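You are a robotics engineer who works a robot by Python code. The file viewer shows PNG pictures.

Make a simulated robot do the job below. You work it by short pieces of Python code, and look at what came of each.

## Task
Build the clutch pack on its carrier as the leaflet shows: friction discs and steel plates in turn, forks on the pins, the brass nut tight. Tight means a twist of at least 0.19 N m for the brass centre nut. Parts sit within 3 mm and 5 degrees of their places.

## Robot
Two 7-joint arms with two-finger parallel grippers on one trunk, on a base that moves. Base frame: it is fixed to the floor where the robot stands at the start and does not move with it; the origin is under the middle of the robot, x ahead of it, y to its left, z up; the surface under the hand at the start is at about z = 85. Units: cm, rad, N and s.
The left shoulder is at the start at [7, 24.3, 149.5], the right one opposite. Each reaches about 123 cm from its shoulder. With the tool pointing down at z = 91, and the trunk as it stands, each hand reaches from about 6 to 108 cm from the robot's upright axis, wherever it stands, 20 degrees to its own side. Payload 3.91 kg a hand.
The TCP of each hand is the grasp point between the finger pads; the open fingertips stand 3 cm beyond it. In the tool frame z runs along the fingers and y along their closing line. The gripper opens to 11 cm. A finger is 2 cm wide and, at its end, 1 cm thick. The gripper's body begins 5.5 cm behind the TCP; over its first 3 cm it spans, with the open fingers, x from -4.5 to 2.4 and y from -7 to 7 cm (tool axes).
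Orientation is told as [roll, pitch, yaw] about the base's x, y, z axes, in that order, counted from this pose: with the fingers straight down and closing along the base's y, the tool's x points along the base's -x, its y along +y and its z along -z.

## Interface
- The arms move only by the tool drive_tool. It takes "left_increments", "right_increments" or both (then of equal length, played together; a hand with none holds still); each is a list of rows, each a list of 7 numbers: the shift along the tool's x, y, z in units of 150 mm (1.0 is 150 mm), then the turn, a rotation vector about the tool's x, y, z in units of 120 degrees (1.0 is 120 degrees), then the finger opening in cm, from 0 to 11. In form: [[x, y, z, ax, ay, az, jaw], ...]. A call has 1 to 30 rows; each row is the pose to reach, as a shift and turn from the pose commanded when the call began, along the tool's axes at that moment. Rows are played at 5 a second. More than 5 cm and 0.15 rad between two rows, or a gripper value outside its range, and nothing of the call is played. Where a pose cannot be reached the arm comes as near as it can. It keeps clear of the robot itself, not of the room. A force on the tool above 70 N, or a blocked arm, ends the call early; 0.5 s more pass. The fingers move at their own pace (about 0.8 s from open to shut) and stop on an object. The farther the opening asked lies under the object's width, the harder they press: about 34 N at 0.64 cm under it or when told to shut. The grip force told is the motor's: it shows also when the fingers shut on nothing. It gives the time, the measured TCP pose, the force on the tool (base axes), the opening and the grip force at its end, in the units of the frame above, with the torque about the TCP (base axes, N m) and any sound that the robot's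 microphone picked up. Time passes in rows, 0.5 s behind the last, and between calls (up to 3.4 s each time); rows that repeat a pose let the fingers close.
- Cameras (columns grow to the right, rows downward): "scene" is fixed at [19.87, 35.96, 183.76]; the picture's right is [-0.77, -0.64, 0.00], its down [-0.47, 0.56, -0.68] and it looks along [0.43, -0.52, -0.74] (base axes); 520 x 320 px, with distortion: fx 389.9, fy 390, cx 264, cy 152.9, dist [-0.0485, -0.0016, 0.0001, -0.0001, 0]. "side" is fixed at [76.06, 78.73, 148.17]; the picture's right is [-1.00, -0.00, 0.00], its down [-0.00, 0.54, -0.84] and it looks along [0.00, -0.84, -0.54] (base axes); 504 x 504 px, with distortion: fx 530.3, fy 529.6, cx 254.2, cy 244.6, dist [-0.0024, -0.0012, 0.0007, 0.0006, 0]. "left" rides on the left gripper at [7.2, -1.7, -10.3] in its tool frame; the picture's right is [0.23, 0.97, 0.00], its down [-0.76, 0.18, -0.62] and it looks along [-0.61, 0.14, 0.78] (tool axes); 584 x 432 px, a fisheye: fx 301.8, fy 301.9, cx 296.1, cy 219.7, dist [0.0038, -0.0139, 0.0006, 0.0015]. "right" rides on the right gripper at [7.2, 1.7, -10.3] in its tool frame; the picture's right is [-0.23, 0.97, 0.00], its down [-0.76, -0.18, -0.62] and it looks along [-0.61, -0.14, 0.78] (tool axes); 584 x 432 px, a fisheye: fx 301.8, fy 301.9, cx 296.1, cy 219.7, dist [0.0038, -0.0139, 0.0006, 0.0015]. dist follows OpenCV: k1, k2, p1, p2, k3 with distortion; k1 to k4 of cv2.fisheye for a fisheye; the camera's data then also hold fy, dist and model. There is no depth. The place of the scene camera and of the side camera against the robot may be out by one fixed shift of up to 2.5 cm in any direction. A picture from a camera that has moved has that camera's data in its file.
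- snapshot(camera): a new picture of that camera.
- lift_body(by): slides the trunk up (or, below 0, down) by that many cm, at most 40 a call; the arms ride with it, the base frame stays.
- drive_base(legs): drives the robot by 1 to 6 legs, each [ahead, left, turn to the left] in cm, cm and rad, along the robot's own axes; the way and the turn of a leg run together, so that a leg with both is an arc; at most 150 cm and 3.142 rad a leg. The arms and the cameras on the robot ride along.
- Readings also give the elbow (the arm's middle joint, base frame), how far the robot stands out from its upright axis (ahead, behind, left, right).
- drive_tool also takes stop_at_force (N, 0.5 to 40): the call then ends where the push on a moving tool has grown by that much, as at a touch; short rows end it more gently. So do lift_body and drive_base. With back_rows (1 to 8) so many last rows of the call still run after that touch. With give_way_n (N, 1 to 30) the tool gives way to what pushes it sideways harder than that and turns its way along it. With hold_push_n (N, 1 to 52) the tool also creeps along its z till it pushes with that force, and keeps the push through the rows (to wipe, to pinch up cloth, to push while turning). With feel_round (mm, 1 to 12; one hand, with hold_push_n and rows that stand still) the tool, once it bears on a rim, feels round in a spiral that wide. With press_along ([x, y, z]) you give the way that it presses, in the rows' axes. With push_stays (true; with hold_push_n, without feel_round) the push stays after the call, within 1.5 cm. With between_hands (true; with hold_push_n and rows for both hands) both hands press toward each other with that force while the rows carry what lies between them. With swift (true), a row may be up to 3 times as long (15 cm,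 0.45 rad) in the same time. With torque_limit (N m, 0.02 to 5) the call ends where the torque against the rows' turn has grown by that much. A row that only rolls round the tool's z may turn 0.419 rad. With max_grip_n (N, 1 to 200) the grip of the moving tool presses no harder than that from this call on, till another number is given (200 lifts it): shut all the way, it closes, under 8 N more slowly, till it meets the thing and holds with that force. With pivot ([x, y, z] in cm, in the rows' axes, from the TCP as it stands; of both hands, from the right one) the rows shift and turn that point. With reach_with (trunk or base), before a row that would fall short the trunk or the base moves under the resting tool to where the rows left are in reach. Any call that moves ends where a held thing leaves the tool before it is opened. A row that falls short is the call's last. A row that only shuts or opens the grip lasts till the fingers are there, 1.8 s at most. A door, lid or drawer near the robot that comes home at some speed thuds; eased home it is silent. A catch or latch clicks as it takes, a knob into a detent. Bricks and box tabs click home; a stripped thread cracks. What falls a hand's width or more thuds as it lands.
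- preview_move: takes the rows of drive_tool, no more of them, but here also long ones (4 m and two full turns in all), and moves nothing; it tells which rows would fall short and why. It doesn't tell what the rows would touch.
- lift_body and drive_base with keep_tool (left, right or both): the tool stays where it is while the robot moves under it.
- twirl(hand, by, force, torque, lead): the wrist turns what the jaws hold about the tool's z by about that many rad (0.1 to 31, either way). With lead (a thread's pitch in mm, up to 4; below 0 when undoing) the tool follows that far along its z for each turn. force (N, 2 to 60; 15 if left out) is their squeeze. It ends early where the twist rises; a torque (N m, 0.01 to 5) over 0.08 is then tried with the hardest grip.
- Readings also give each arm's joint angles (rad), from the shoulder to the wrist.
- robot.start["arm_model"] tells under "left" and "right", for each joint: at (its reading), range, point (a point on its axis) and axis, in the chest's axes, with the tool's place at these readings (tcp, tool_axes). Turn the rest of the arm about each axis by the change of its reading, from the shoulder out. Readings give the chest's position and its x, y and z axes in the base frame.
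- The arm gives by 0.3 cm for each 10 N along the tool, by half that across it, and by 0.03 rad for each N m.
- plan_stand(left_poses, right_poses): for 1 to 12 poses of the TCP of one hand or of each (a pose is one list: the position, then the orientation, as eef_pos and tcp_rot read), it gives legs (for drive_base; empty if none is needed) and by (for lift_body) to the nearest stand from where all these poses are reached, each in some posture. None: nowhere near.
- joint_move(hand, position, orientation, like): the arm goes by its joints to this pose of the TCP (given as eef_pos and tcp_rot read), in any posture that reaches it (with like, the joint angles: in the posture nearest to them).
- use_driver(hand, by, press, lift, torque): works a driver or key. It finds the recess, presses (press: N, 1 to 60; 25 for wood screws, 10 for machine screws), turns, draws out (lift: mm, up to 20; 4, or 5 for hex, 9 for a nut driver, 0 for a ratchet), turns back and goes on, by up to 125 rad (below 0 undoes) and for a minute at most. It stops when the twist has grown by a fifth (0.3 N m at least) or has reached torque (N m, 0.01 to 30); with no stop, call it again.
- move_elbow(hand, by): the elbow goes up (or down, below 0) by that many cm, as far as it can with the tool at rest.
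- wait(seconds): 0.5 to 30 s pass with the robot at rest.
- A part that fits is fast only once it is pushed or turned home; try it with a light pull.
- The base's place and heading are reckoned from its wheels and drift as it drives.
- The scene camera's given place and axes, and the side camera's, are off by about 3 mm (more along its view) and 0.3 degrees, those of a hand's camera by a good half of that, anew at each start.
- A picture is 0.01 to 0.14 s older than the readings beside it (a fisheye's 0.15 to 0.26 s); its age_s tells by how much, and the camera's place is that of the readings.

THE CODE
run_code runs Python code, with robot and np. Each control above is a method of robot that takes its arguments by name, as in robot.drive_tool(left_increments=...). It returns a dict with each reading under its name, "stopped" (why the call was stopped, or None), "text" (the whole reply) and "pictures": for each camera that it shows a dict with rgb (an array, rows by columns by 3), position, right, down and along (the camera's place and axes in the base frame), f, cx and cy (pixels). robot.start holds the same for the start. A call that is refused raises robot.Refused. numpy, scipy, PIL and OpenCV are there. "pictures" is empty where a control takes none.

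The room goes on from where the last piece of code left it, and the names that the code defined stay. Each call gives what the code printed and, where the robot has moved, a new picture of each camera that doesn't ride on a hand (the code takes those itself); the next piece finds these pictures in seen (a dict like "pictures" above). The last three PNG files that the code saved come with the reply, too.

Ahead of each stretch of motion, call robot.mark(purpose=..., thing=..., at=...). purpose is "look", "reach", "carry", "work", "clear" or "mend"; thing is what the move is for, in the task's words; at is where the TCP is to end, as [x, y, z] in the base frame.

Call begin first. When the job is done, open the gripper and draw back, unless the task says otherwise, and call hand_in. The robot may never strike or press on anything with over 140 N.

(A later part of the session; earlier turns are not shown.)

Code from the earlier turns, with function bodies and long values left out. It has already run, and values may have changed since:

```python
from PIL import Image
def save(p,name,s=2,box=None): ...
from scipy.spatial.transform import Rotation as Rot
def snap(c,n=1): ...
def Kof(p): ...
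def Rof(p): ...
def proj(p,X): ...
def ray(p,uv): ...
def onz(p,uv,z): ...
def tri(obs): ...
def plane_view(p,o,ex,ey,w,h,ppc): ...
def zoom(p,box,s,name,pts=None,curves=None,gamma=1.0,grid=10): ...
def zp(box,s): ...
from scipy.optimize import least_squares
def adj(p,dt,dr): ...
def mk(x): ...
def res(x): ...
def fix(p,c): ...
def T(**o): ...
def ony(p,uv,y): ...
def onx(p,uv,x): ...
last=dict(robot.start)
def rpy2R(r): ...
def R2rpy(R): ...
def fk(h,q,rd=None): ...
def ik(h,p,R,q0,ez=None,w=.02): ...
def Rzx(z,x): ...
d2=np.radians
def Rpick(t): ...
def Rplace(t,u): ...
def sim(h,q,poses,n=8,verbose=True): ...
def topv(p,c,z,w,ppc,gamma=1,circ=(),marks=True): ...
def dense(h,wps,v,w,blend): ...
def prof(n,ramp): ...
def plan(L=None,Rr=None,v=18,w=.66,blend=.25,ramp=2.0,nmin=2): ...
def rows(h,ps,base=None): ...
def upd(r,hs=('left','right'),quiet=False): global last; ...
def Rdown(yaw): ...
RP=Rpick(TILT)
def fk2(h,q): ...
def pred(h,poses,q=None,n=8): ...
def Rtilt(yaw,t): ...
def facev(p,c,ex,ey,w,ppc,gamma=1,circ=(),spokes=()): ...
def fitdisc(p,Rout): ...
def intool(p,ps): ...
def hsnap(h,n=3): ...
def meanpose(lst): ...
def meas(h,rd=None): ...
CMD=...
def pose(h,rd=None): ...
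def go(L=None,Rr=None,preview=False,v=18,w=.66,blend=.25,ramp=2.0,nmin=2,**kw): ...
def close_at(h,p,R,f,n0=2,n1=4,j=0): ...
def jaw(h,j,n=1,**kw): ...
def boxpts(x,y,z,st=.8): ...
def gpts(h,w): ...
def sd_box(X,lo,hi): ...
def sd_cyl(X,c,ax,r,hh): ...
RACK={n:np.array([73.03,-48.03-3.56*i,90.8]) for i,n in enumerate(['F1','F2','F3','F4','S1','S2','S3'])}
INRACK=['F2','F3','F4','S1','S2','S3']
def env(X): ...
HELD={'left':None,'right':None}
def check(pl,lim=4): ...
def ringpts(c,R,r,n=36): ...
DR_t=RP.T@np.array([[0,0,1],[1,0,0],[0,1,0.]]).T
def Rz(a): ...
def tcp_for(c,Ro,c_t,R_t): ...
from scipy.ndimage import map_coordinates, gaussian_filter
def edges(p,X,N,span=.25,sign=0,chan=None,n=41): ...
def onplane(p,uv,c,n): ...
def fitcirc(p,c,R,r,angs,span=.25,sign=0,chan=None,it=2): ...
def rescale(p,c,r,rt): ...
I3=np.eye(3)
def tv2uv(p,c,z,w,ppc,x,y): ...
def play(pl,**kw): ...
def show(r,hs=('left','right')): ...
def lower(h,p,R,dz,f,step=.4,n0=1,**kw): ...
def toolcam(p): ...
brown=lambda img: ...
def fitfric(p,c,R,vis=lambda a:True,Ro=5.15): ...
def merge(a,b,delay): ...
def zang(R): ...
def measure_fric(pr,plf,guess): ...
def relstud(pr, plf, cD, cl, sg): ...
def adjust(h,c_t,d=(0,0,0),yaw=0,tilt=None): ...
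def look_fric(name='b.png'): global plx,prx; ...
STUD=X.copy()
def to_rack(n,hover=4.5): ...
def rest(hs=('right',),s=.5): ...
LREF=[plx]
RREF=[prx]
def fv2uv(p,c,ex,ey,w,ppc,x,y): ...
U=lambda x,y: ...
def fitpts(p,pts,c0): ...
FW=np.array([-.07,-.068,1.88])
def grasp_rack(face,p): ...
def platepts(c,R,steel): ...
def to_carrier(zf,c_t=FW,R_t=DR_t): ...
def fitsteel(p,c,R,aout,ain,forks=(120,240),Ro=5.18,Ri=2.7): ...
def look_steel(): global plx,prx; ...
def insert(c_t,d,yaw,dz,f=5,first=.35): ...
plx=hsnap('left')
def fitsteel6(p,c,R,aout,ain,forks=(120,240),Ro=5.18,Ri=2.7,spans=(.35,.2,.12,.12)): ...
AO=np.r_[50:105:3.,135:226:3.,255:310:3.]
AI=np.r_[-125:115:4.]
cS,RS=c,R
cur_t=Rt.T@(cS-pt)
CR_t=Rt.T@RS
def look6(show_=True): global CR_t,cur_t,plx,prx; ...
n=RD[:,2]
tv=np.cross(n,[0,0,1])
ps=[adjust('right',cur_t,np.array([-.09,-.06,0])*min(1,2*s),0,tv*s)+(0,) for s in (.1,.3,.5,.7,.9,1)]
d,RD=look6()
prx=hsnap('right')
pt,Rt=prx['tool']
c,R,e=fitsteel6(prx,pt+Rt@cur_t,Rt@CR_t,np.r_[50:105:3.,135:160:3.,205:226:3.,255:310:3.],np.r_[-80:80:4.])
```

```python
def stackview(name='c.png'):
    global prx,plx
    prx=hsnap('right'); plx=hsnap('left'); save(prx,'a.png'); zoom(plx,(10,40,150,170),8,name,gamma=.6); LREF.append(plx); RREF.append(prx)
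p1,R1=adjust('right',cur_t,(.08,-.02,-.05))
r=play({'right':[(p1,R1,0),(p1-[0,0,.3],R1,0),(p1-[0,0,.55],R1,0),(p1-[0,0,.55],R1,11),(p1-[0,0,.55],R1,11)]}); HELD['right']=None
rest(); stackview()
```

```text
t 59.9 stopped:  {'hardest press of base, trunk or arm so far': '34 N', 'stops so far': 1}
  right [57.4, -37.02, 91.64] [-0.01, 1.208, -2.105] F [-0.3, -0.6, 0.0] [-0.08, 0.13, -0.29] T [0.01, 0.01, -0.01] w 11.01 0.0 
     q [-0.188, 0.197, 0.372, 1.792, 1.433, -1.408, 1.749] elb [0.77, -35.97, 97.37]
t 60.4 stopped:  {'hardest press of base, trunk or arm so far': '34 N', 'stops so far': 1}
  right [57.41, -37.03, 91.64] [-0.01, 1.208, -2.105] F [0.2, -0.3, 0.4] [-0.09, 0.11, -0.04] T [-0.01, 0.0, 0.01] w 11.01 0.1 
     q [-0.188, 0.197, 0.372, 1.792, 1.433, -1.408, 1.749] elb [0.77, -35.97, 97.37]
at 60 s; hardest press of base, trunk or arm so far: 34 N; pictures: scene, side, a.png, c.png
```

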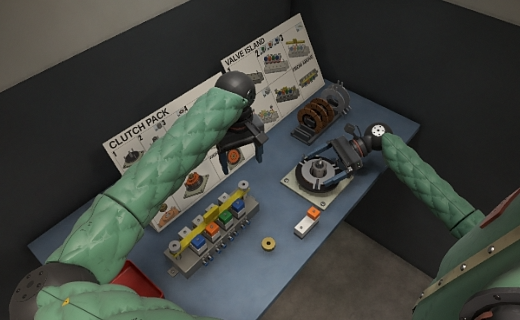

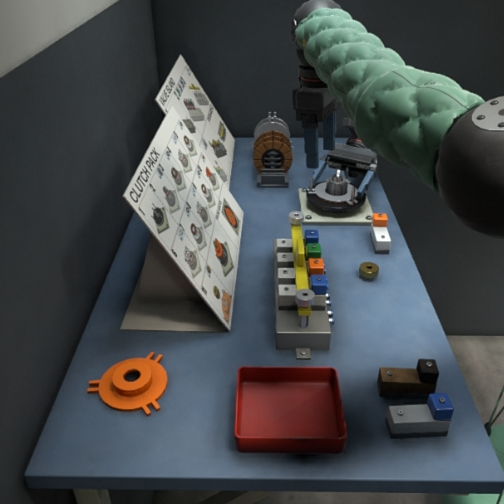

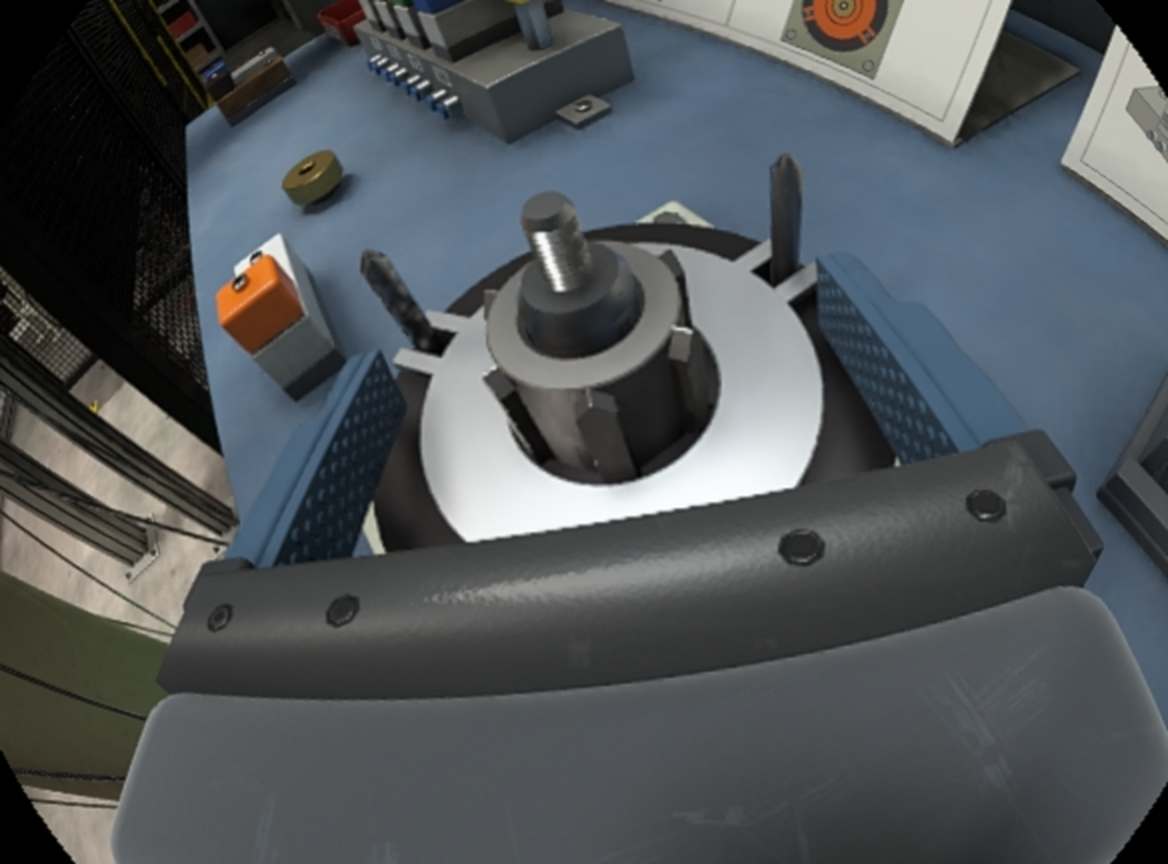

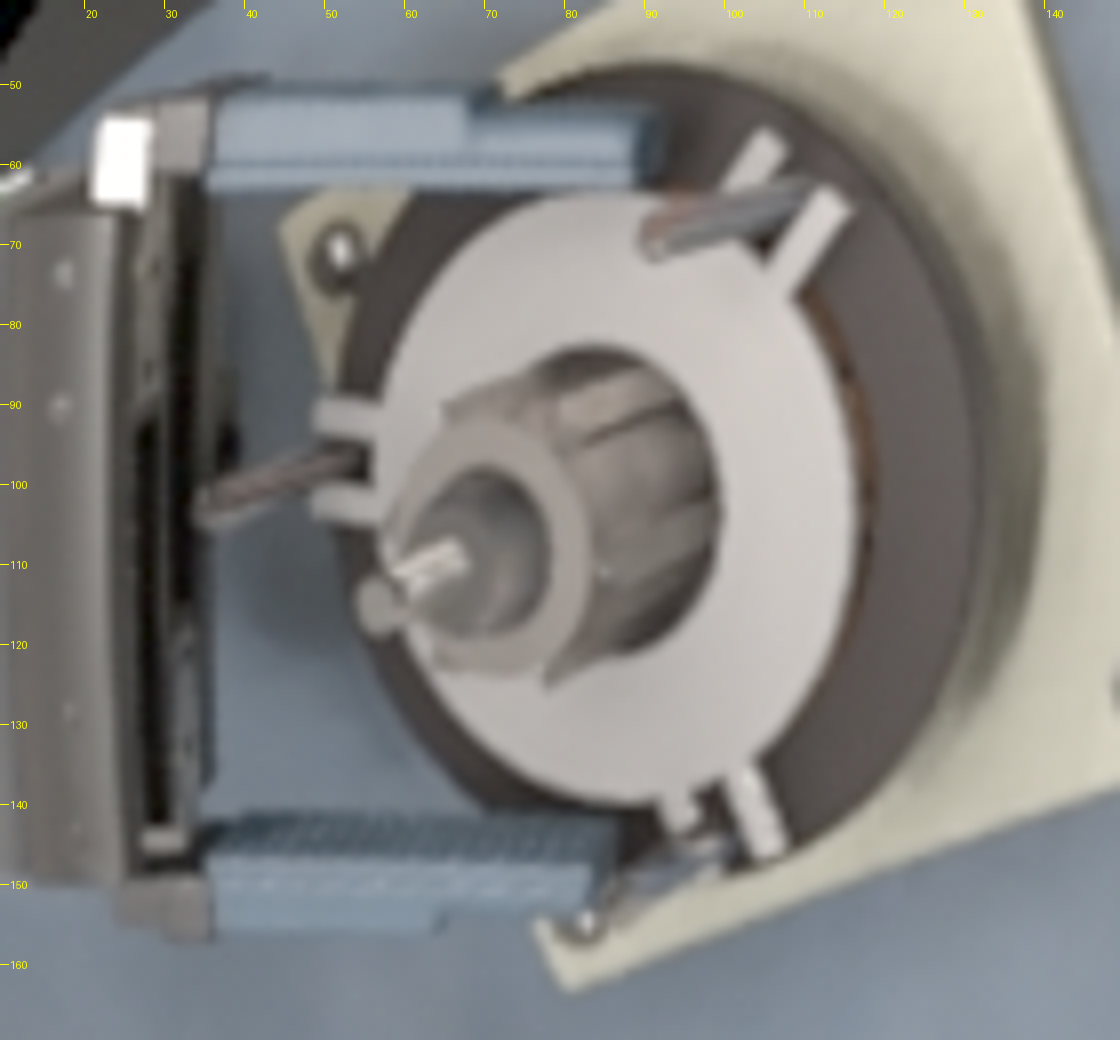

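```python
for i,k in enumerate(['F1','F2','F3','F4','S1','S2','S3']): RACK[k]=np.array([73.0-.035*i,-48.0-3.6*i,90.8])
ct=FW-.2*DR_t[:,2]; ct[1]=0
wR,g=to_rack('F2',3.5); check(plan(Rr=wR,v=17,ramp=2.5),lim=3)
robot.mark(purpose='reach',thing='second friction disc',at=list(g))
r=go(Rr=wR,v=17,ramp=2.5); rest()
RR_=np.array([[0,0,1],[1,0,0],[0,1,0.]]).T
def fitfric2(p,c,R,ok=lambda Y:np.ones(len(Y),bool),free=False,spans=(.45,.2,.12),outer=None):
    # lining ring 3.1, rim 5.2, twelve grooves; ok(Y) says which points of the face (disc axes) are in view
    c=np.array(c,float); R=np.array(R); g=gaussian_filter(np.sqrt(p['rgb'].astype(float)[...,0])-np.sqrt(p['rgb'].astype(float)[...,2]),.6)
    dirs=lambda a:np.c_[np.cos(d2(a)),np.sin(d2(a)),0*a]; ch=lambda im:np.sqrt(im[...,0])-np.sqrt(im[...,2])
    for span in spans:
        a=np.array([x for x in np.arange(0,360,3.) if 6<=x%30<=24]); D=dirs(a); D=D[ok(3.1*D)]; N=D@R.T
        ui,_=edges(p,c+3.1*N,N,min(span,.35),1,ch)
        a=np.array([x for x in (np.r_[52:76:2.,104:257:3.,285:309:2.] if outer is None else outer) if 5<=x%30<=25]); D=dirs(a); D=D[ok(5.2*D)]; N=D@R.T
        uo,_=edges(p,c+5.2*N,N,span,-1,ch); GU=[];GA=[]
        for k in range(12):
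            an=d2(30*k); d0=np.array([np.cos(an),np.sin(an),0]); d=R@d0; t=R@[-np.sin(an),np.cos(an),0]
            for rr in np.arange(3.4,4.95,.2):
                if not ok(rr*d0[None])[0]: continue
                s=np.linspace(-span-.1,span+.1,61); UV=proj(p,c+rr*d+s[:,None]*t); v=map_coordinates(g,[UV[:,1],UV[:,0]],order=3,mode='nearest')
                wv=np.maximum((v.max()+v.min())/2-v,0); GU.append((UV*wv[:,None]).sum(0)/wv.sum()); GA.append(an)
        GU=np.array(GU);GA=np.array(GA)
        def f(x):
            Rn=R@Rot.from_rotvec(x[3:6]).as_matrix(); cn=c+x[:3]; loc=lambda uv:(onplane(p,uv,cn,Rn[:,2])-cn)@Rn
            Y=loc(ui);G=loc(GU);O=loc(uo)
            return np.r_[np.hypot(Y[:,0],Y[:,1])-3.1+x[6],-G[:,0]*np.sin(GA)+G[:,1]*np.cos(GA),np.hypot(O[:,0],O[:,1])-5.2-x[6],x[3:5]*(0 if free else 20)]
        s=least_squares(f,np.zeros(7),loss='soft_l1',f_scale=.02); c=c+s.x[:3]; R=R@Rot.from_rotvec(s.x[3:6]).as_matrix()
    return c,R,s.x[6],np.median(abs(s.fun))
def see_rack(n):
    global prx
    prx=hsnap('right'); c,R,b,e=fitfric2(prx,RACK[n]+[0,.2,0],RR_,ok=lambda Y:Y[:,0]>-2.3,outer=np.r_[80:116:2.,245:281:2.])
    print('face',c,np.degrees(Rot.from_matrix(RR_.T@R).as_rotvec()),b,e,'tool',prx['tool'][0],CMD['right'][0])
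    Image.fromarray(facev(prx,c,[1,0,0],[0,0,1],14,60,.5,(3.1,5.2))).save('b.png'); return c
cF=see_rack('F2')
```

```text
{('right', 'fing', 'carrier'): (1.14, 0), ('right', 'fing', 'pins'): (1.27, 0), ('right', 'body', 'carrier'): (2.93, 0), ('right', 'body', 'pins'): (0.73, 0), ('LR',): (17.12, 15, 'body', 'cam'), ('right', 'fing', 'discs'): (0.77, 21)}
right elbow y range -60.3 -36.3 end [ 25.606 -58.851 112.477] qmin [-0.189  0.203 -0.521  1.63   0.323 -1.977  1.767] qmax [ 0.411  0.765  0.382  1.957  1.437 -1.416  2.055]
t 65.2 stopped:  {'hardest press of base, trunk or arm so far': '34 N', 'stops so far': 1}
  right [73.35, -50.56, 95.95] [-0.003, -0.518, -1.571] F [-1.4, -0.6, -0.4]  T [0.04, 0.0, 0.03] w 11.01 0.0 
     q [0.393, 0.735, -0.527, 1.639, 0.326, -1.836, 1.923] elb [25.85, -59.23, 112.81]
t 65.7 stopped:  {'hardest press of base, trunk or arm so far': '34 N', 'stops so far': 1}
  right [73.34, -50.51, 95.94] [-0.001, -0.518, -1.573] F [-0.2, 0.0, -0.2] [0.33, 0.05, 0.32] T [0.01, 0.0, -0.03] w 11.01 0.0 
     q [0.393, 0.735, -0.527, 1.639, 0.325, -1.834, 1.925] elb [25.85, -59.23, 112.81]
face [ 72.966 -51.614  90.532] [-0.249  0.085  0.099] 0.015912307263903257 0.008754524145844999 tool [ 73.232 -50.454  95.787] [ 72.965 -50.399  95.893]
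at 66 s; hardest press of base, trunk or arm so far: 34 N; pictures: scene, side, b.png
```

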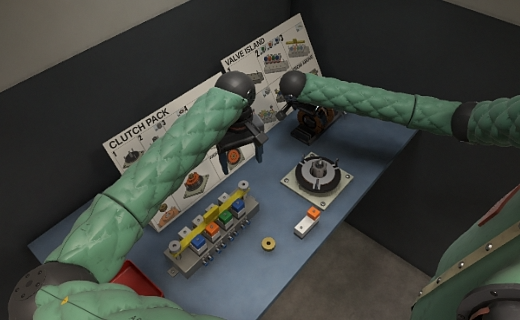

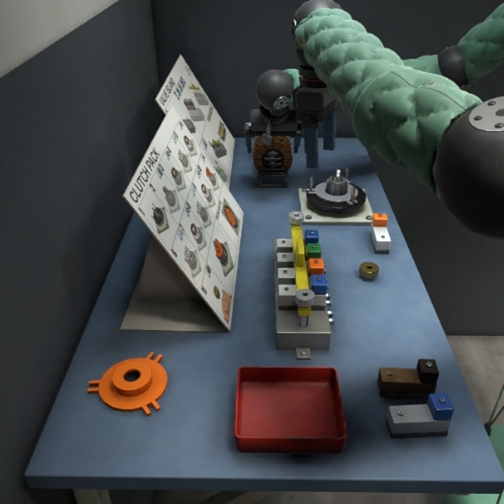

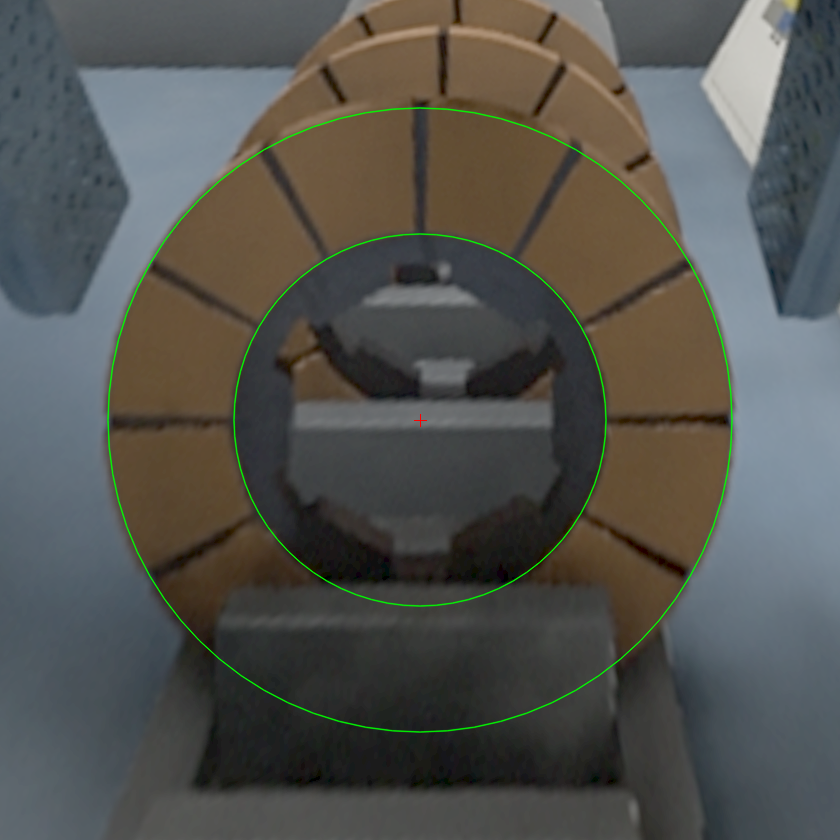

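```python
def look_f():
    global prx,plx,cur_t,CR_t
    prx=hsnap('right'); plx=hsnap('left'); pt,Rt=prx['tool']
    c,R,b,e=fitfric2(prx,pt+Rt@cur_t,Rt@CR_t,ok=lambda Y:Y[:,0]<3.5,free=True); cur_t=Rt.T@(c-pt); CR_t=Rt.T@R
    print('disc',c,R[:,2],zang(R)%360,round(b,3),round(e,3),'in tool',cur_t,np.degrees(Rot.from_matrix(DR_t.T@CR_t).as_rotvec()))
    ch,rh,e=fitcirc(prx,[58.25,-35.45,92.8],I3,2.1,np.r_[-15:40:3.,100:185:3.],span=.25,sign=-1,it=3); H=rescale(prx,ch,rh,2.09); print('hub',H,round(e,3),'hub-disc',H-c)
    cl,Rl,b,e=fitfric2(plx,c,R,free=True,outer=np.r_[-60:60:3.]); print('left',cl,Rl[:,2],zang(Rl)%360,e)
    X,q=relstud(prx,plx,c,cl,STUD)
    Image.fromarray(np.hstack([topv(prx,H,H[2],7,110,.6,(2.09,)),topv(q,H,H[2],7,110,.6,(2.09,))])).save('b.png')
    print('cmd face',CMD['right'][0]+CMD['right'][1]@cur_t)
    return H-c,X-c,R
if grasp_rack([72.97,-51.53,90.63],prx) and 10<last['right_width']<10.5:
    INRACK.remove('F2'); HELD['right']=platepts(FW-.2*DR_t[:,2],DR_t,False); cur_t=FW.copy(); CR_t=DR_t.copy()
    wR=to_carrier(93.9); check(plan(Rr=wR,v=15,ramp=3),lim=2.5)
    robot.mark(purpose='carry',thing='second friction disc',at=list(wR[-1][0]-[0,0,2.5]))
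    r=go(Rr=wR,v=15,ramp=3); rest()
    dh,ds,RD=look_f()
```

```text
delta [-0.194 -0.075 -3.564]
t 67.9 stopped:  {'hardest press of base, trunk or arm so far': '34 N', 'stops so far': 1}
  right [72.95, -50.45, 92.22] [-0.001, -0.518, -1.571] F [-0.7, 0.3, -0.7]  T [-0.03, 0.01, 0.03] w 11.01 0.1 
     q [0.374, 0.724, -0.546, 1.597, 0.311, -1.778, 1.939] elb [25.25, -58.81, 111.73]
t 69.2 stopped:  {'hardest press of base, trunk or arm so far': '34 N', 'stops so far': 1}
  right [73.0, -50.51, 92.38] [-0.007, -0.52, -1.568] F [-0.1, -0.3, 0.1] [0.38, 0.02, -0.01] T [-0.04, 0.01, 0.01] w 10.25 30.5 
     q [0.375, 0.723, -0.546, 1.593, 0.312, -1.778, 1.937] elb [25.25, -58.81, 111.73]
{('right', 'fing', 'rack'): (1.76, 0), ('right', 'fing', 'discs'): (2.16, 1), ('right', 'held', 'table'): (0.62, 0), ('right', 'held', 'rack'): (-1.48, 0), ('LR',): (19.41, 7, 'body', 'cam'), ('right', 'fing', 'pins'): (1.35, 22), ('right', 'held', 'pins'): (0.45, 22), ('right', 'body', 'pins'): (2.33, 22)}
right elbow y range -60.9 -37.6 end [  0.576 -37.6    97.611] qmin [-0.187  0.228 -0.545  1.604  0.316 -1.954  1.902] qmax [ 0.42   0.779  0.379  1.972  1.304 -1.458  2.065]
t 74.2 stopped:  {'hardest press of base, trunk or arm so far': '34 N', 'stops so far': 1}
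  right [57.29, -37.02, 94.87] [-0.01, 1.044, -2.1] F [0.2, -0.5, -1.3]  T [-0.04, 0.01, 0.01] w 10.25 30.8 
     q [-0.195, 0.257, 0.328, 1.901, 1.299, -1.424, 1.906] elb [0.35, -39.0, 98.02]
t 74.7 stopped:  {'hardest press of base, trunk or arm so far': '34 N', 'stops so far': 1}
  right [57.28, -37.02, 94.9] [-0.01, 1.044, -2.1] F [-0.2, 0.6, 0.1] [0.32, -0.13, -1.12] T [0.02, -0.01, -0.01] w 10.25 29.7 
     q [-0.195, 0.257, 0.328, 1.902, 1.299, -1.424, 1.908] elb [0.35, -39.0, 98.02]
disc [ 58.058 -35.587  93.848] [0.009 0.002 1.   ] 240.1671486334312 0.013 0.012 in tool [-0.11  -0.07   1.651] [-0.057 -0.037  0.069]
hub [ 58.367 -35.351  92.589] 0.012 hub-disc [ 0.309  0.236 -1.26 ]
left [ 57.817 -36.24   93.013] [ 0.024 -0.016  1.   ] 239.80620915886163 0.017532281320485232
stud r 0.403 0.487 res [array([ 0.3, -0.2]), array([-0. , -0.1])] stud [ 58.358 -35.437  95.463] stud-disc [0.3   0.15  1.614]
cmd face [ 58.01  -35.733  93.98 ]
at 75 s; hardest press of base, trunk or arm so far: 34 N; pictures: scene, side, b.png
```

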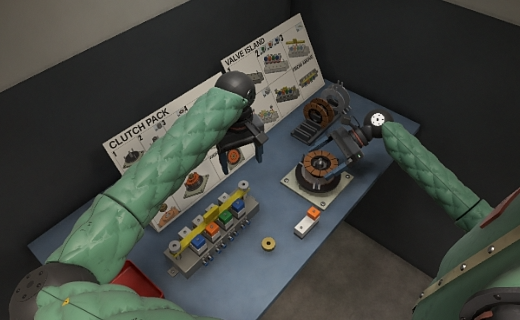

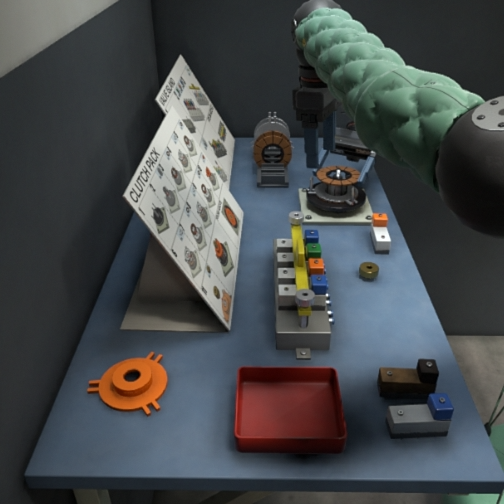

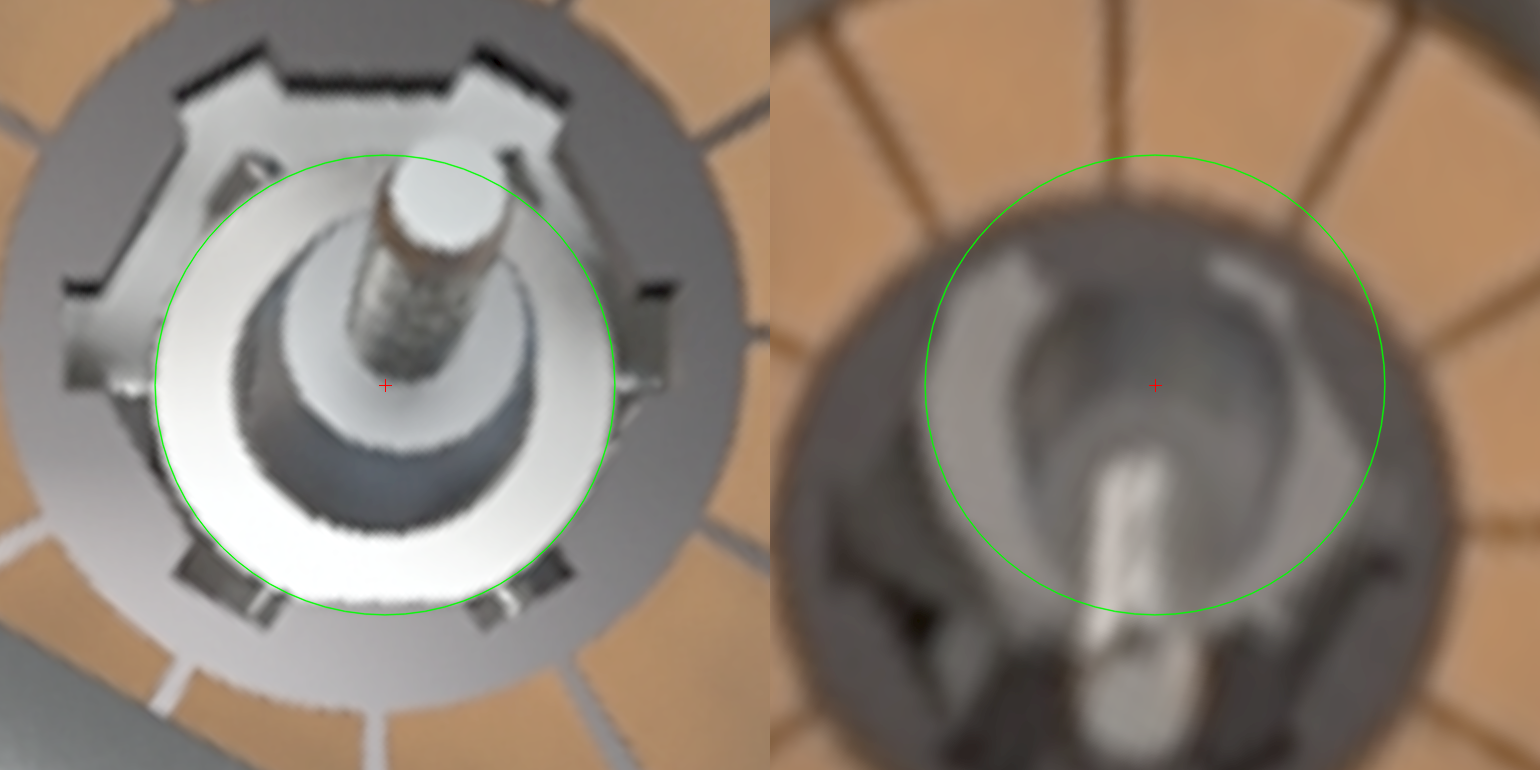

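```python
r=go(Rr=[adjust('right',cur_t,(.28,.17,-.4),-.1)],v=2); rest()
dh,ds,RD=look_f()
```

```text
t 75.7 stopped:  {'hardest press of base, trunk or arm so far': '34 N', 'stops so far': 1}
  right [57.84, -36.92, 94.55] [-0.01, 1.044, -2.1] F [0.5, -0.1, -0.6]  T [0.01, 0.03, 0.04] w 10.25 30.9 
     q [-0.187, 0.257, 0.325, 1.89, 1.295, -1.421, 1.904] elb [0.9, -39.16, 97.67]
t 76.2 stopped:  {'hardest press of base, trunk or arm so far': '34 N', 'stops so far': 1}
  right [57.83, -36.92, 94.55] [-0.01, 1.044, -2.1] F [-0.2, -0.1, -0.2] [-0.06, -0.13, -1.43] T [-0.01, 0.01, -0.02] w 10.25 29.9 
     q [-0.188, 0.257, 0.325, 1.89, 1.295, -1.421, 1.904] elb [0.9, -39.16, 97.67]
disc [ 58.332 -35.569  93.645] [0.009 0.    1.   ] 240.1659722671194 0.013 0.012 in tool [-0.107 -0.07   1.646] [-0.094 -0.051  0.08 ]
hub [ 58.185 -35.428  92.769] 0.012 hub-disc [-0.147  0.142 -0.875]
left [ 58.269 -36.096  92.846] [ 0.03  -0.022  0.999] 240.23287496742557 0.014603317545327163
stud r 0.406 0.504 res [array([ 0.1, -0. ]), array([-0., -0.])] stud [ 58.191 -35.444  95.517] stud-disc [-0.141  0.125  1.872]
cmd face [ 58.289 -35.566  93.584]
at 76 s; hardest press of base, trunk or arm so far: 34 N; pictures: scene, side, b.png
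```

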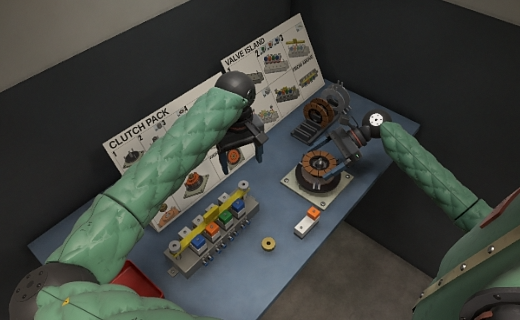

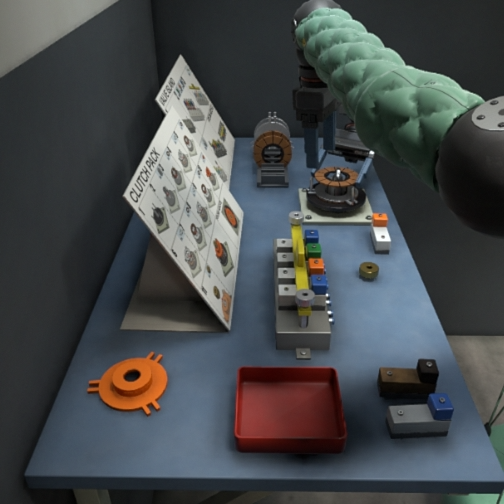

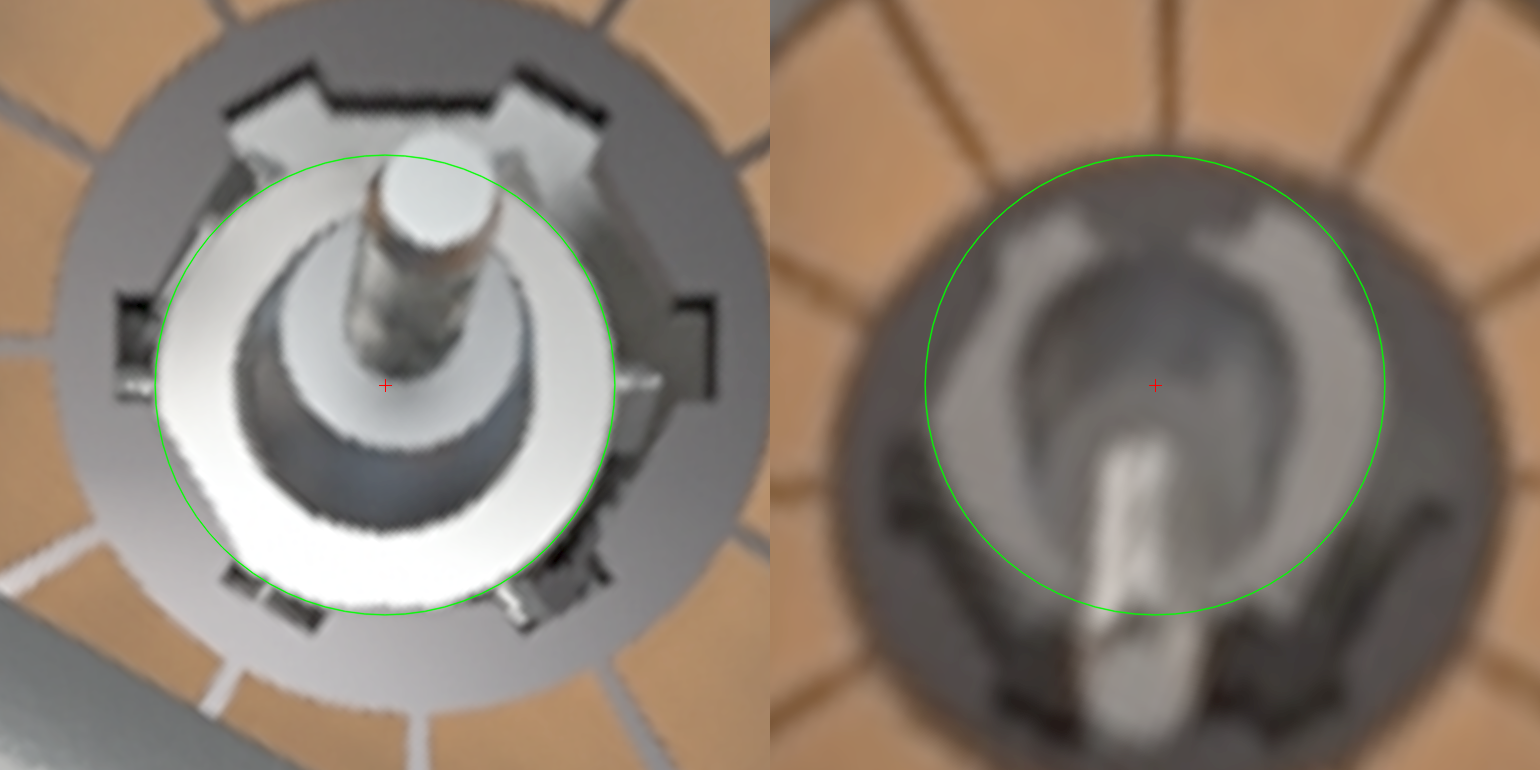

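```python
r=go(Rr=[adjust('right',cur_t,(-.12,.10,-.15),0)],v=2); rest()
dh,ds,RD=look_f()
```

```text
t 77.3 stopped:  {'hardest press of base, trunk or arm so far': '34 N', 'stops so far': 1}
  right [57.78, -36.85, 94.39] [-0.01, 1.044, -2.1] F [-0.7, -0.5, -0.5]  T [-0.03, 0.01, -0.01] w 10.25 29.8 
     q [-0.19, 0.253, 0.323, 1.89, 1.293, -1.419, 1.901] elb [0.55, -39.01, 98.09]
t 77.8 stopped:  {'hardest press of base, trunk or arm so far': '34 N', 'stops so far': 1}
  right [57.8, -36.84, 94.4] [-0.01, 1.044, -2.1] F [0.8, 1.2, -1.1] [-0.23, 0.18, -0.71] T [0.0, 0.04, 0.01] w 10.25 30.4 
     q [-0.19, 0.253, 0.323, 1.89, 1.293, -1.419, 1.901] elb [0.55, -39.01, 98.09]
disc [ 58.235 -35.461  93.398] [ 0.008 -0.     1.   ] 240.19741128732602 0.013 0.011 in tool [-0.108 -0.07   1.648] [-0.061 -0.041  0.073]
hub [ 58.196 -35.472  92.677] 0.012 hub-disc [-0.038 -0.011 -0.721]
left [ 58.148 -36.074  92.508] [ 0.033 -0.014  0.999] 239.84768791118006 0.01537880773779808
stud r 0.407 0.502 res [array([ 0.1, -0.1]), array([-0. , -0.1])] stud [ 58.204 -35.495  95.453] stud-disc [-0.031 -0.035  2.055]
cmd face [ 58.17  -35.465  93.433]
at 78 s; hardest press of base, trunk or arm so far: 34 N; pictures: scene, side, b.png
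```

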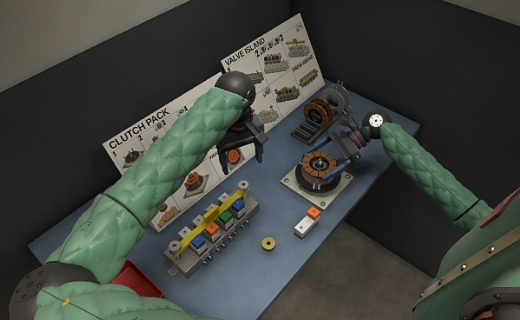

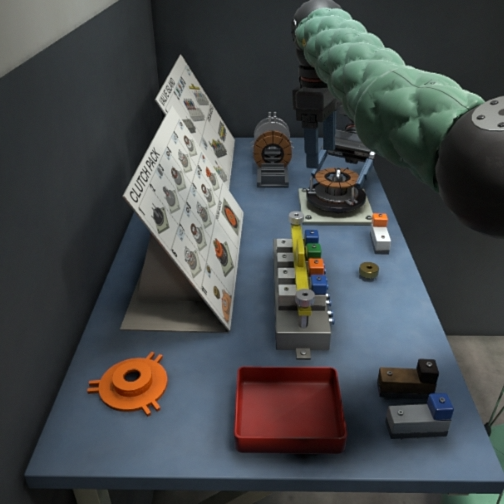

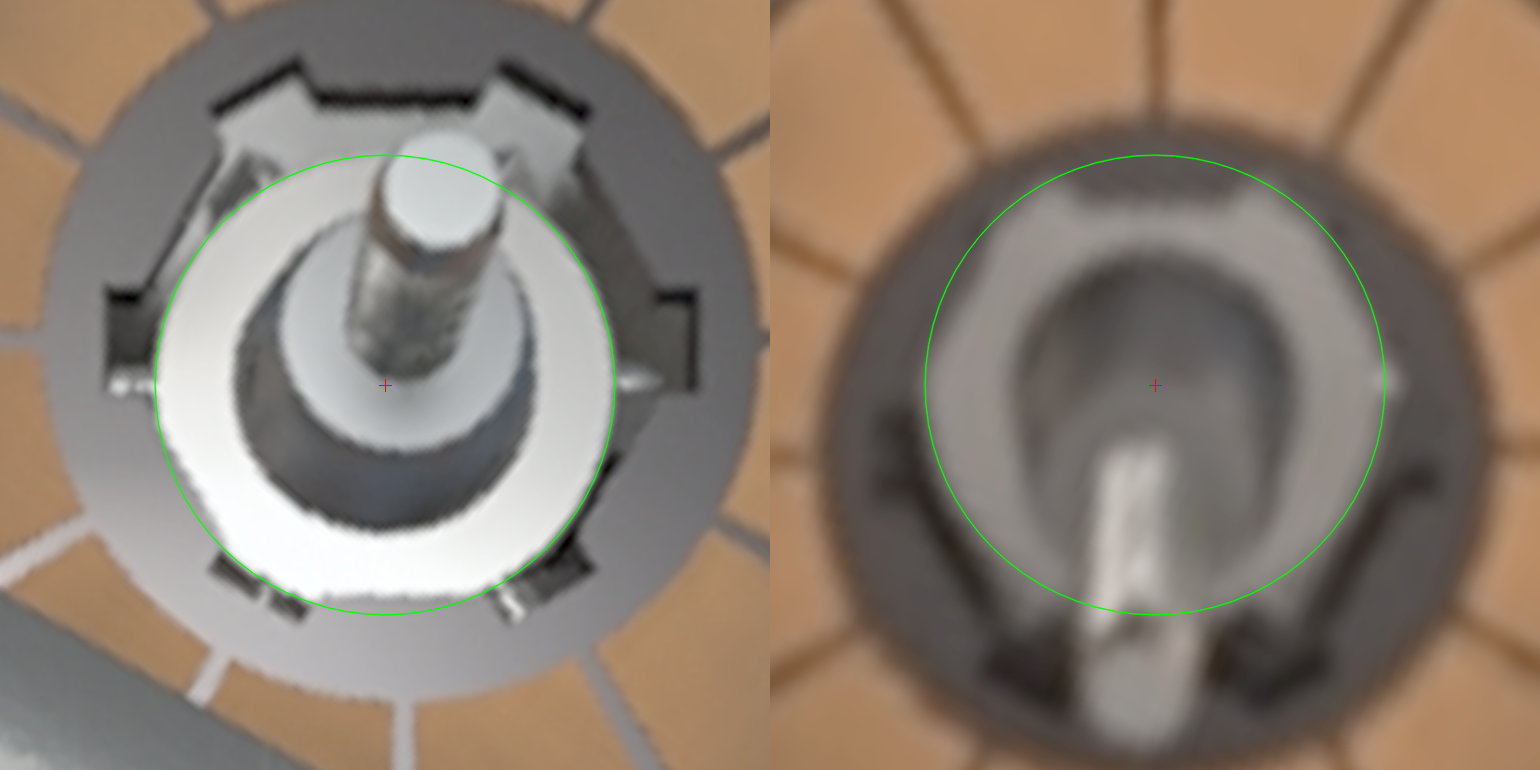

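```python
r=insert(cur_t,(-.03,-.02),0,2.05,first=.3)
prx=hsnap('right'); save(prx,'a.png')
```

```text
t 79.4 stopped:  {'hardest press of base, trunk or arm so far': '34 N', 'stops so far': 1}
  right [57.62, -36.76, 92.35] [-0.012, 1.044, -2.102] F [-0.5, -0.1, -0.2]  T [-0.03, 0.02, -0.02] w 10.25 30.8 
     q [-0.194, 0.248, 0.316, 1.857, 1.292, -1.403, 1.866] elb [0.48, -38.58, 97.59]
at 79 s; hardest press of base, trunk or arm so far: 34 N; pictures: scene, side, a.png
```

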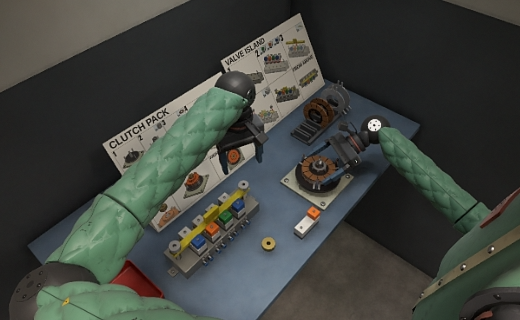

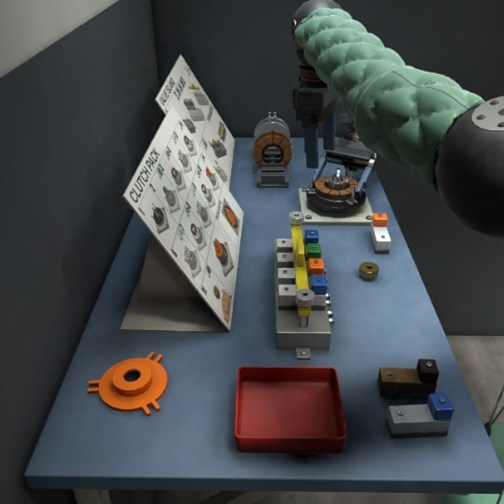

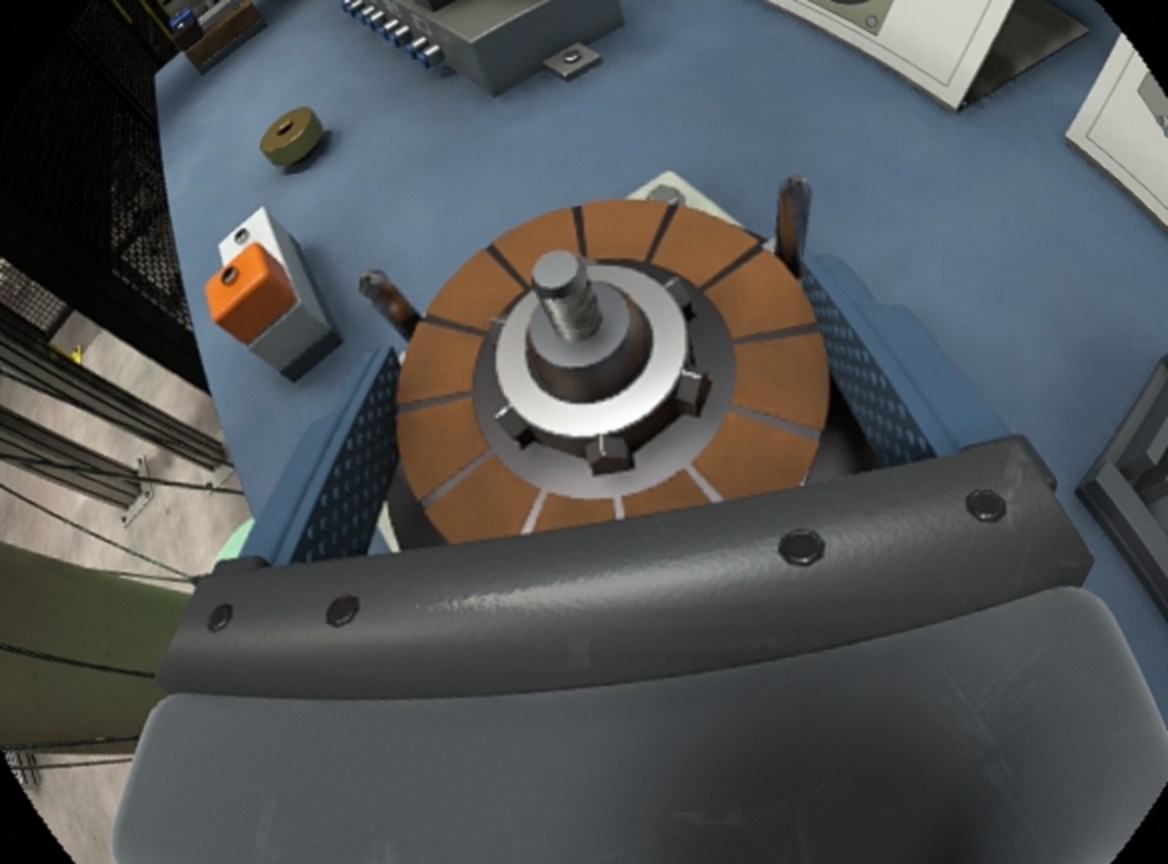

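```python
ALN=(np.array([58.15,-35.5,0]),)
def release(name):
    robot.mark(purpose='clear',thing=name,at=list(CMD['right'][0]))
    jaw('right',11,n=2); HELD['right']=None; stackview()
release('second friction disc')
for p in (LREF[0],plx):
    c,R,b,e=fitfric2(p,[58.1,-35.3,89.9],Rz(240),ok=lambda Y:Y[:,0]<1,outer=np.r_[100:120:2.]); print(onz(p,proj(p,c),89.5),ony(p,proj(p,c),-35.3),zang(R)%360,e)
```

```text
t 80.1 stopped:  {'hardest press of base, trunk or arm so far': '34 N', 'stops so far': 1}
  right [57.67, -36.77, 92.39] [-0.014, 1.044, -2.104] F [0.1, -0.8, 0.7] [-0.28, -0.14, -0.48] T [-0.03, 0.01, 0.02] w 11.0 0.0 
     q [-0.192, 0.248, 0.316, 1.857, 1.293, -1.403, 1.868] elb [0.48, -38.58, 97.59]
[ 58.177 -35.273  89.5  ] [ 58.176 -35.3    89.465] 240.1655495040525 0.020798190075649037
[ 58.031 -35.899  89.5  ] [ 58.069 -35.3    90.245] 240.73481796737173 0.03021806777666998
at 80 s; hardest press of base, trunk or arm so far: 34 N; pictures: scene, side, a.png, c.png
```

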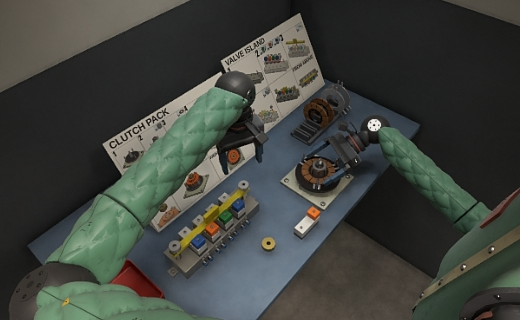

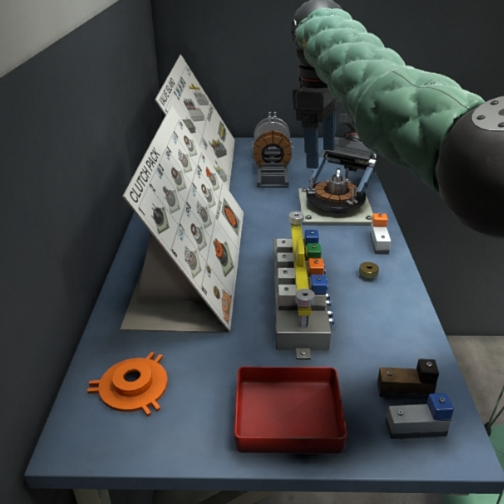

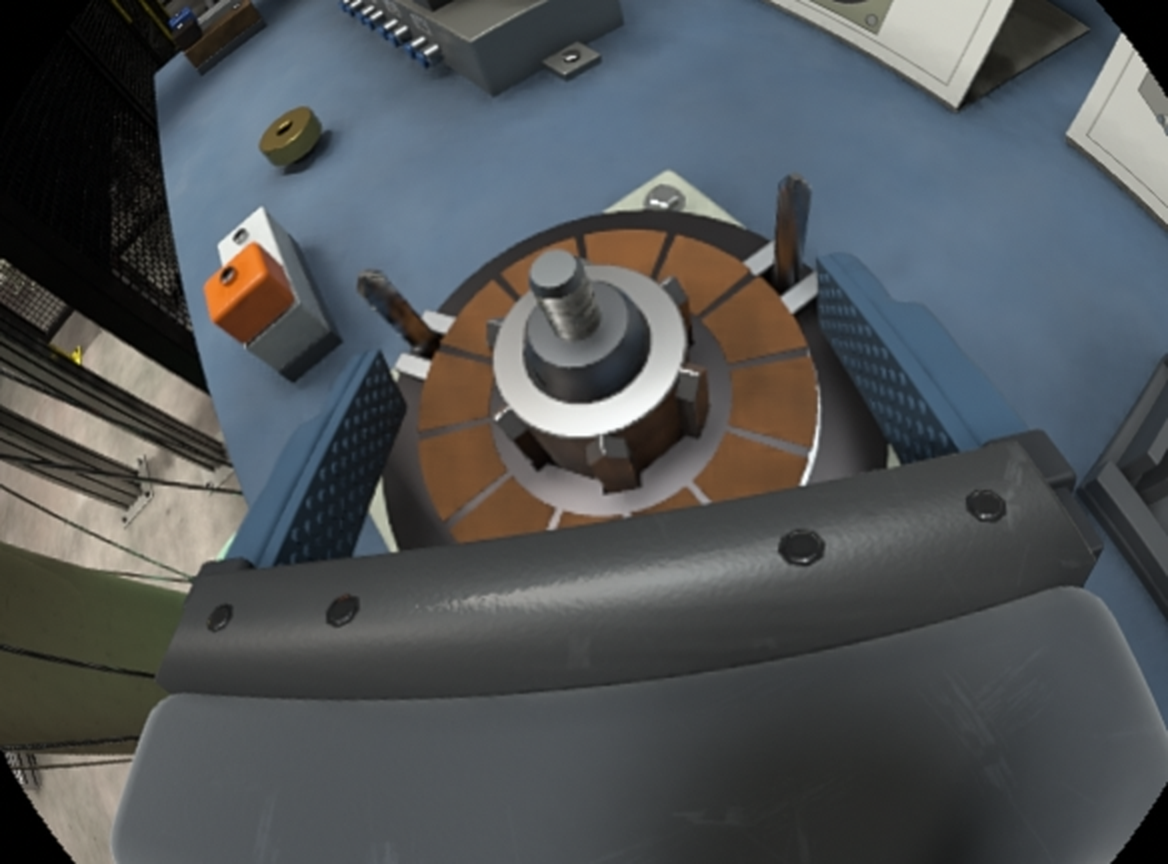

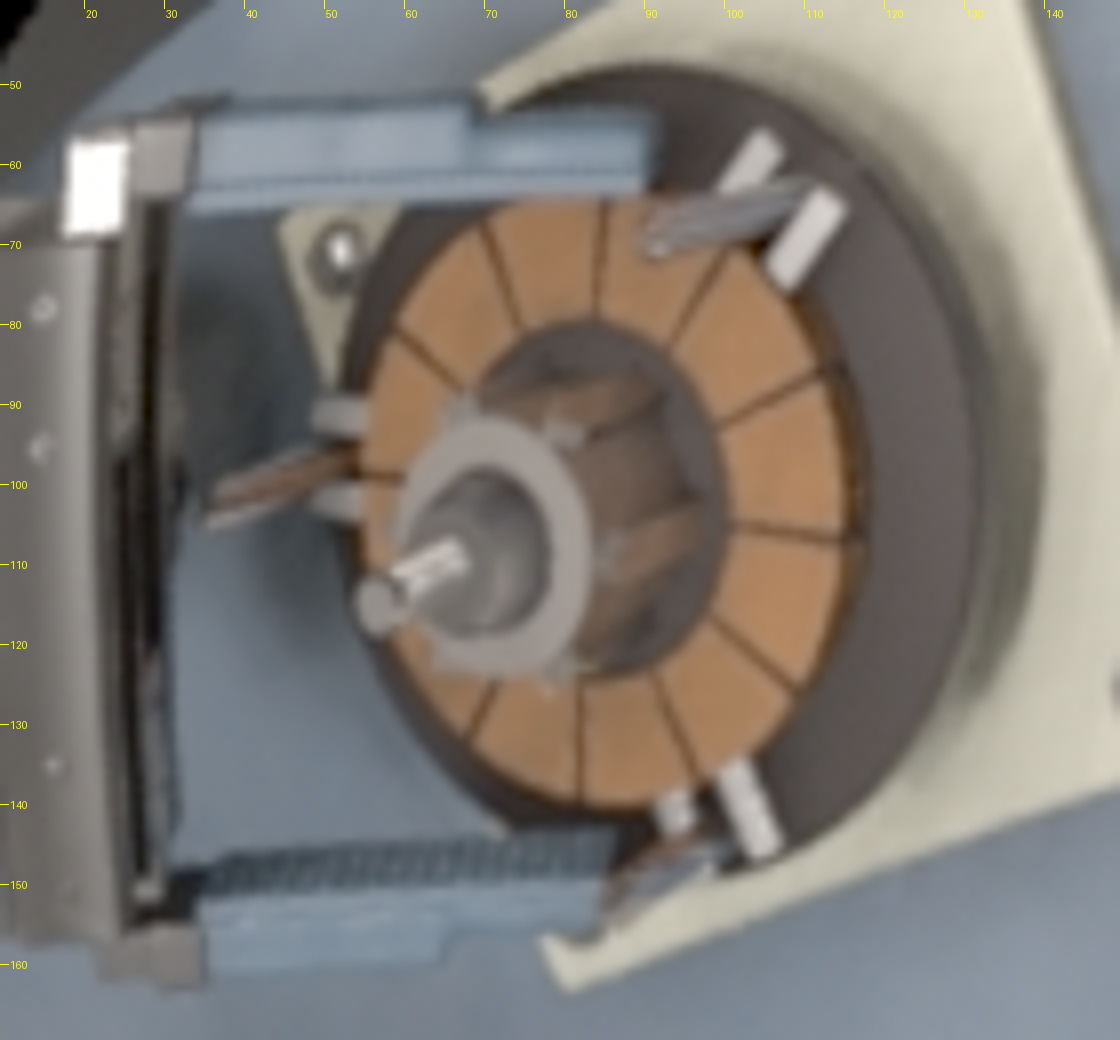

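```python
wR,g=to_rack('S2',4.0); check(plan(Rr=wR,v=17,ramp=2.5),lim=2.5); check({'right':[(g,RP,11)]})
robot.mark(purpose='reach',thing='second steel plate',at=list(g))
r=go(Rr=wR,v=17,ramp=2.5); rest()
prx=hsnap('right'); save(prx,'a.png'); print(prx['tool'][0],CMD['right'][0],RACK['S2'])
Image.fromarray(np.hstack([facev(prx,RACK[n]+[0,.2,0],[1,0,0],[0,0,1],15,52,.5,(2.7,3.1,5.2)) for n in ('F4','S2')])).save('b.png')
```

```text
{('right', 'fing', 'carrier'): (1.41, 0), ('right', 'fing', 'pins'): (0.85, 0), ('right', 'body', 'pins'): (0.79, 0), ('LR',): (22.86, 2, 'fing', 'fing'), ('right', 'fing', 'discs'): (0.96, 19)}
right elbow y range -65.0 -38.4 end [ 22.756 -63.063 115.858] qmin [-0.194  0.249 -0.403  1.516  0.375 -1.833  1.759] qmax [ 0.356  0.884  0.328  1.968  1.298 -1.408  2.033]
{('right', 'fing', 'table'): (3.9, 0), ('right', 'fing', 'rack'): (1.72, 0), ('right', 'fing', 'discs'): (0.35, 0), ('right', 'body', 'discs'): (0.84, 0), ('right', 'cam', 'discs'): (1.02, 0), ('LR',): (34.24, 0, 'body', 'arm')}
right elbow y range -59.1 -59.1 end [ 22.245 -59.138 111.581] qmin [ 0.296  0.728 -0.291  1.458  0.248 -1.655  1.683] qmax [ 0.296  0.728 -0.291  1.458  0.248 -1.655  1.683]
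t 84.5 stopped:  {'hardest press of base, trunk or arm so far': '34 N', 'stops so far': 1}
  right [72.98, -64.73, 96.42] [-0.004, -0.524, -1.573] F [0.5, 0.4, 0.3]  T [0.0, 0.0, 0.0] w 11.0 0.0 
     q [0.344, 0.838, -0.403, 1.527, 0.37, -1.691, 1.775] elb [22.69, -63.51, 115.53]
t 85.0 stopped:  {'hardest press of base, trunk or arm so far': '34 N', 'stops so far': 1}
  right [72.98, -64.75, 96.44] [-0.004, -0.524, -1.573] F [0.4, 0.1, 0.0] [-0.2, 0.28, -0.03] T [0.02, 0.03, 0.0] w 11.0 0.1 
     q [0.344, 0.838, -0.401, 1.529, 0.37, -1.691, 1.775] elb [22.71, -63.65, 115.52]
[ 72.93  -64.694  96.29 ] [ 72.825 -64.799  96.393] [ 72.825 -66.     90.8  ]
at 85 s; hardest press of base, trunk or arm so far: 34 N; pictures: scene, side, a.png, b.png
```

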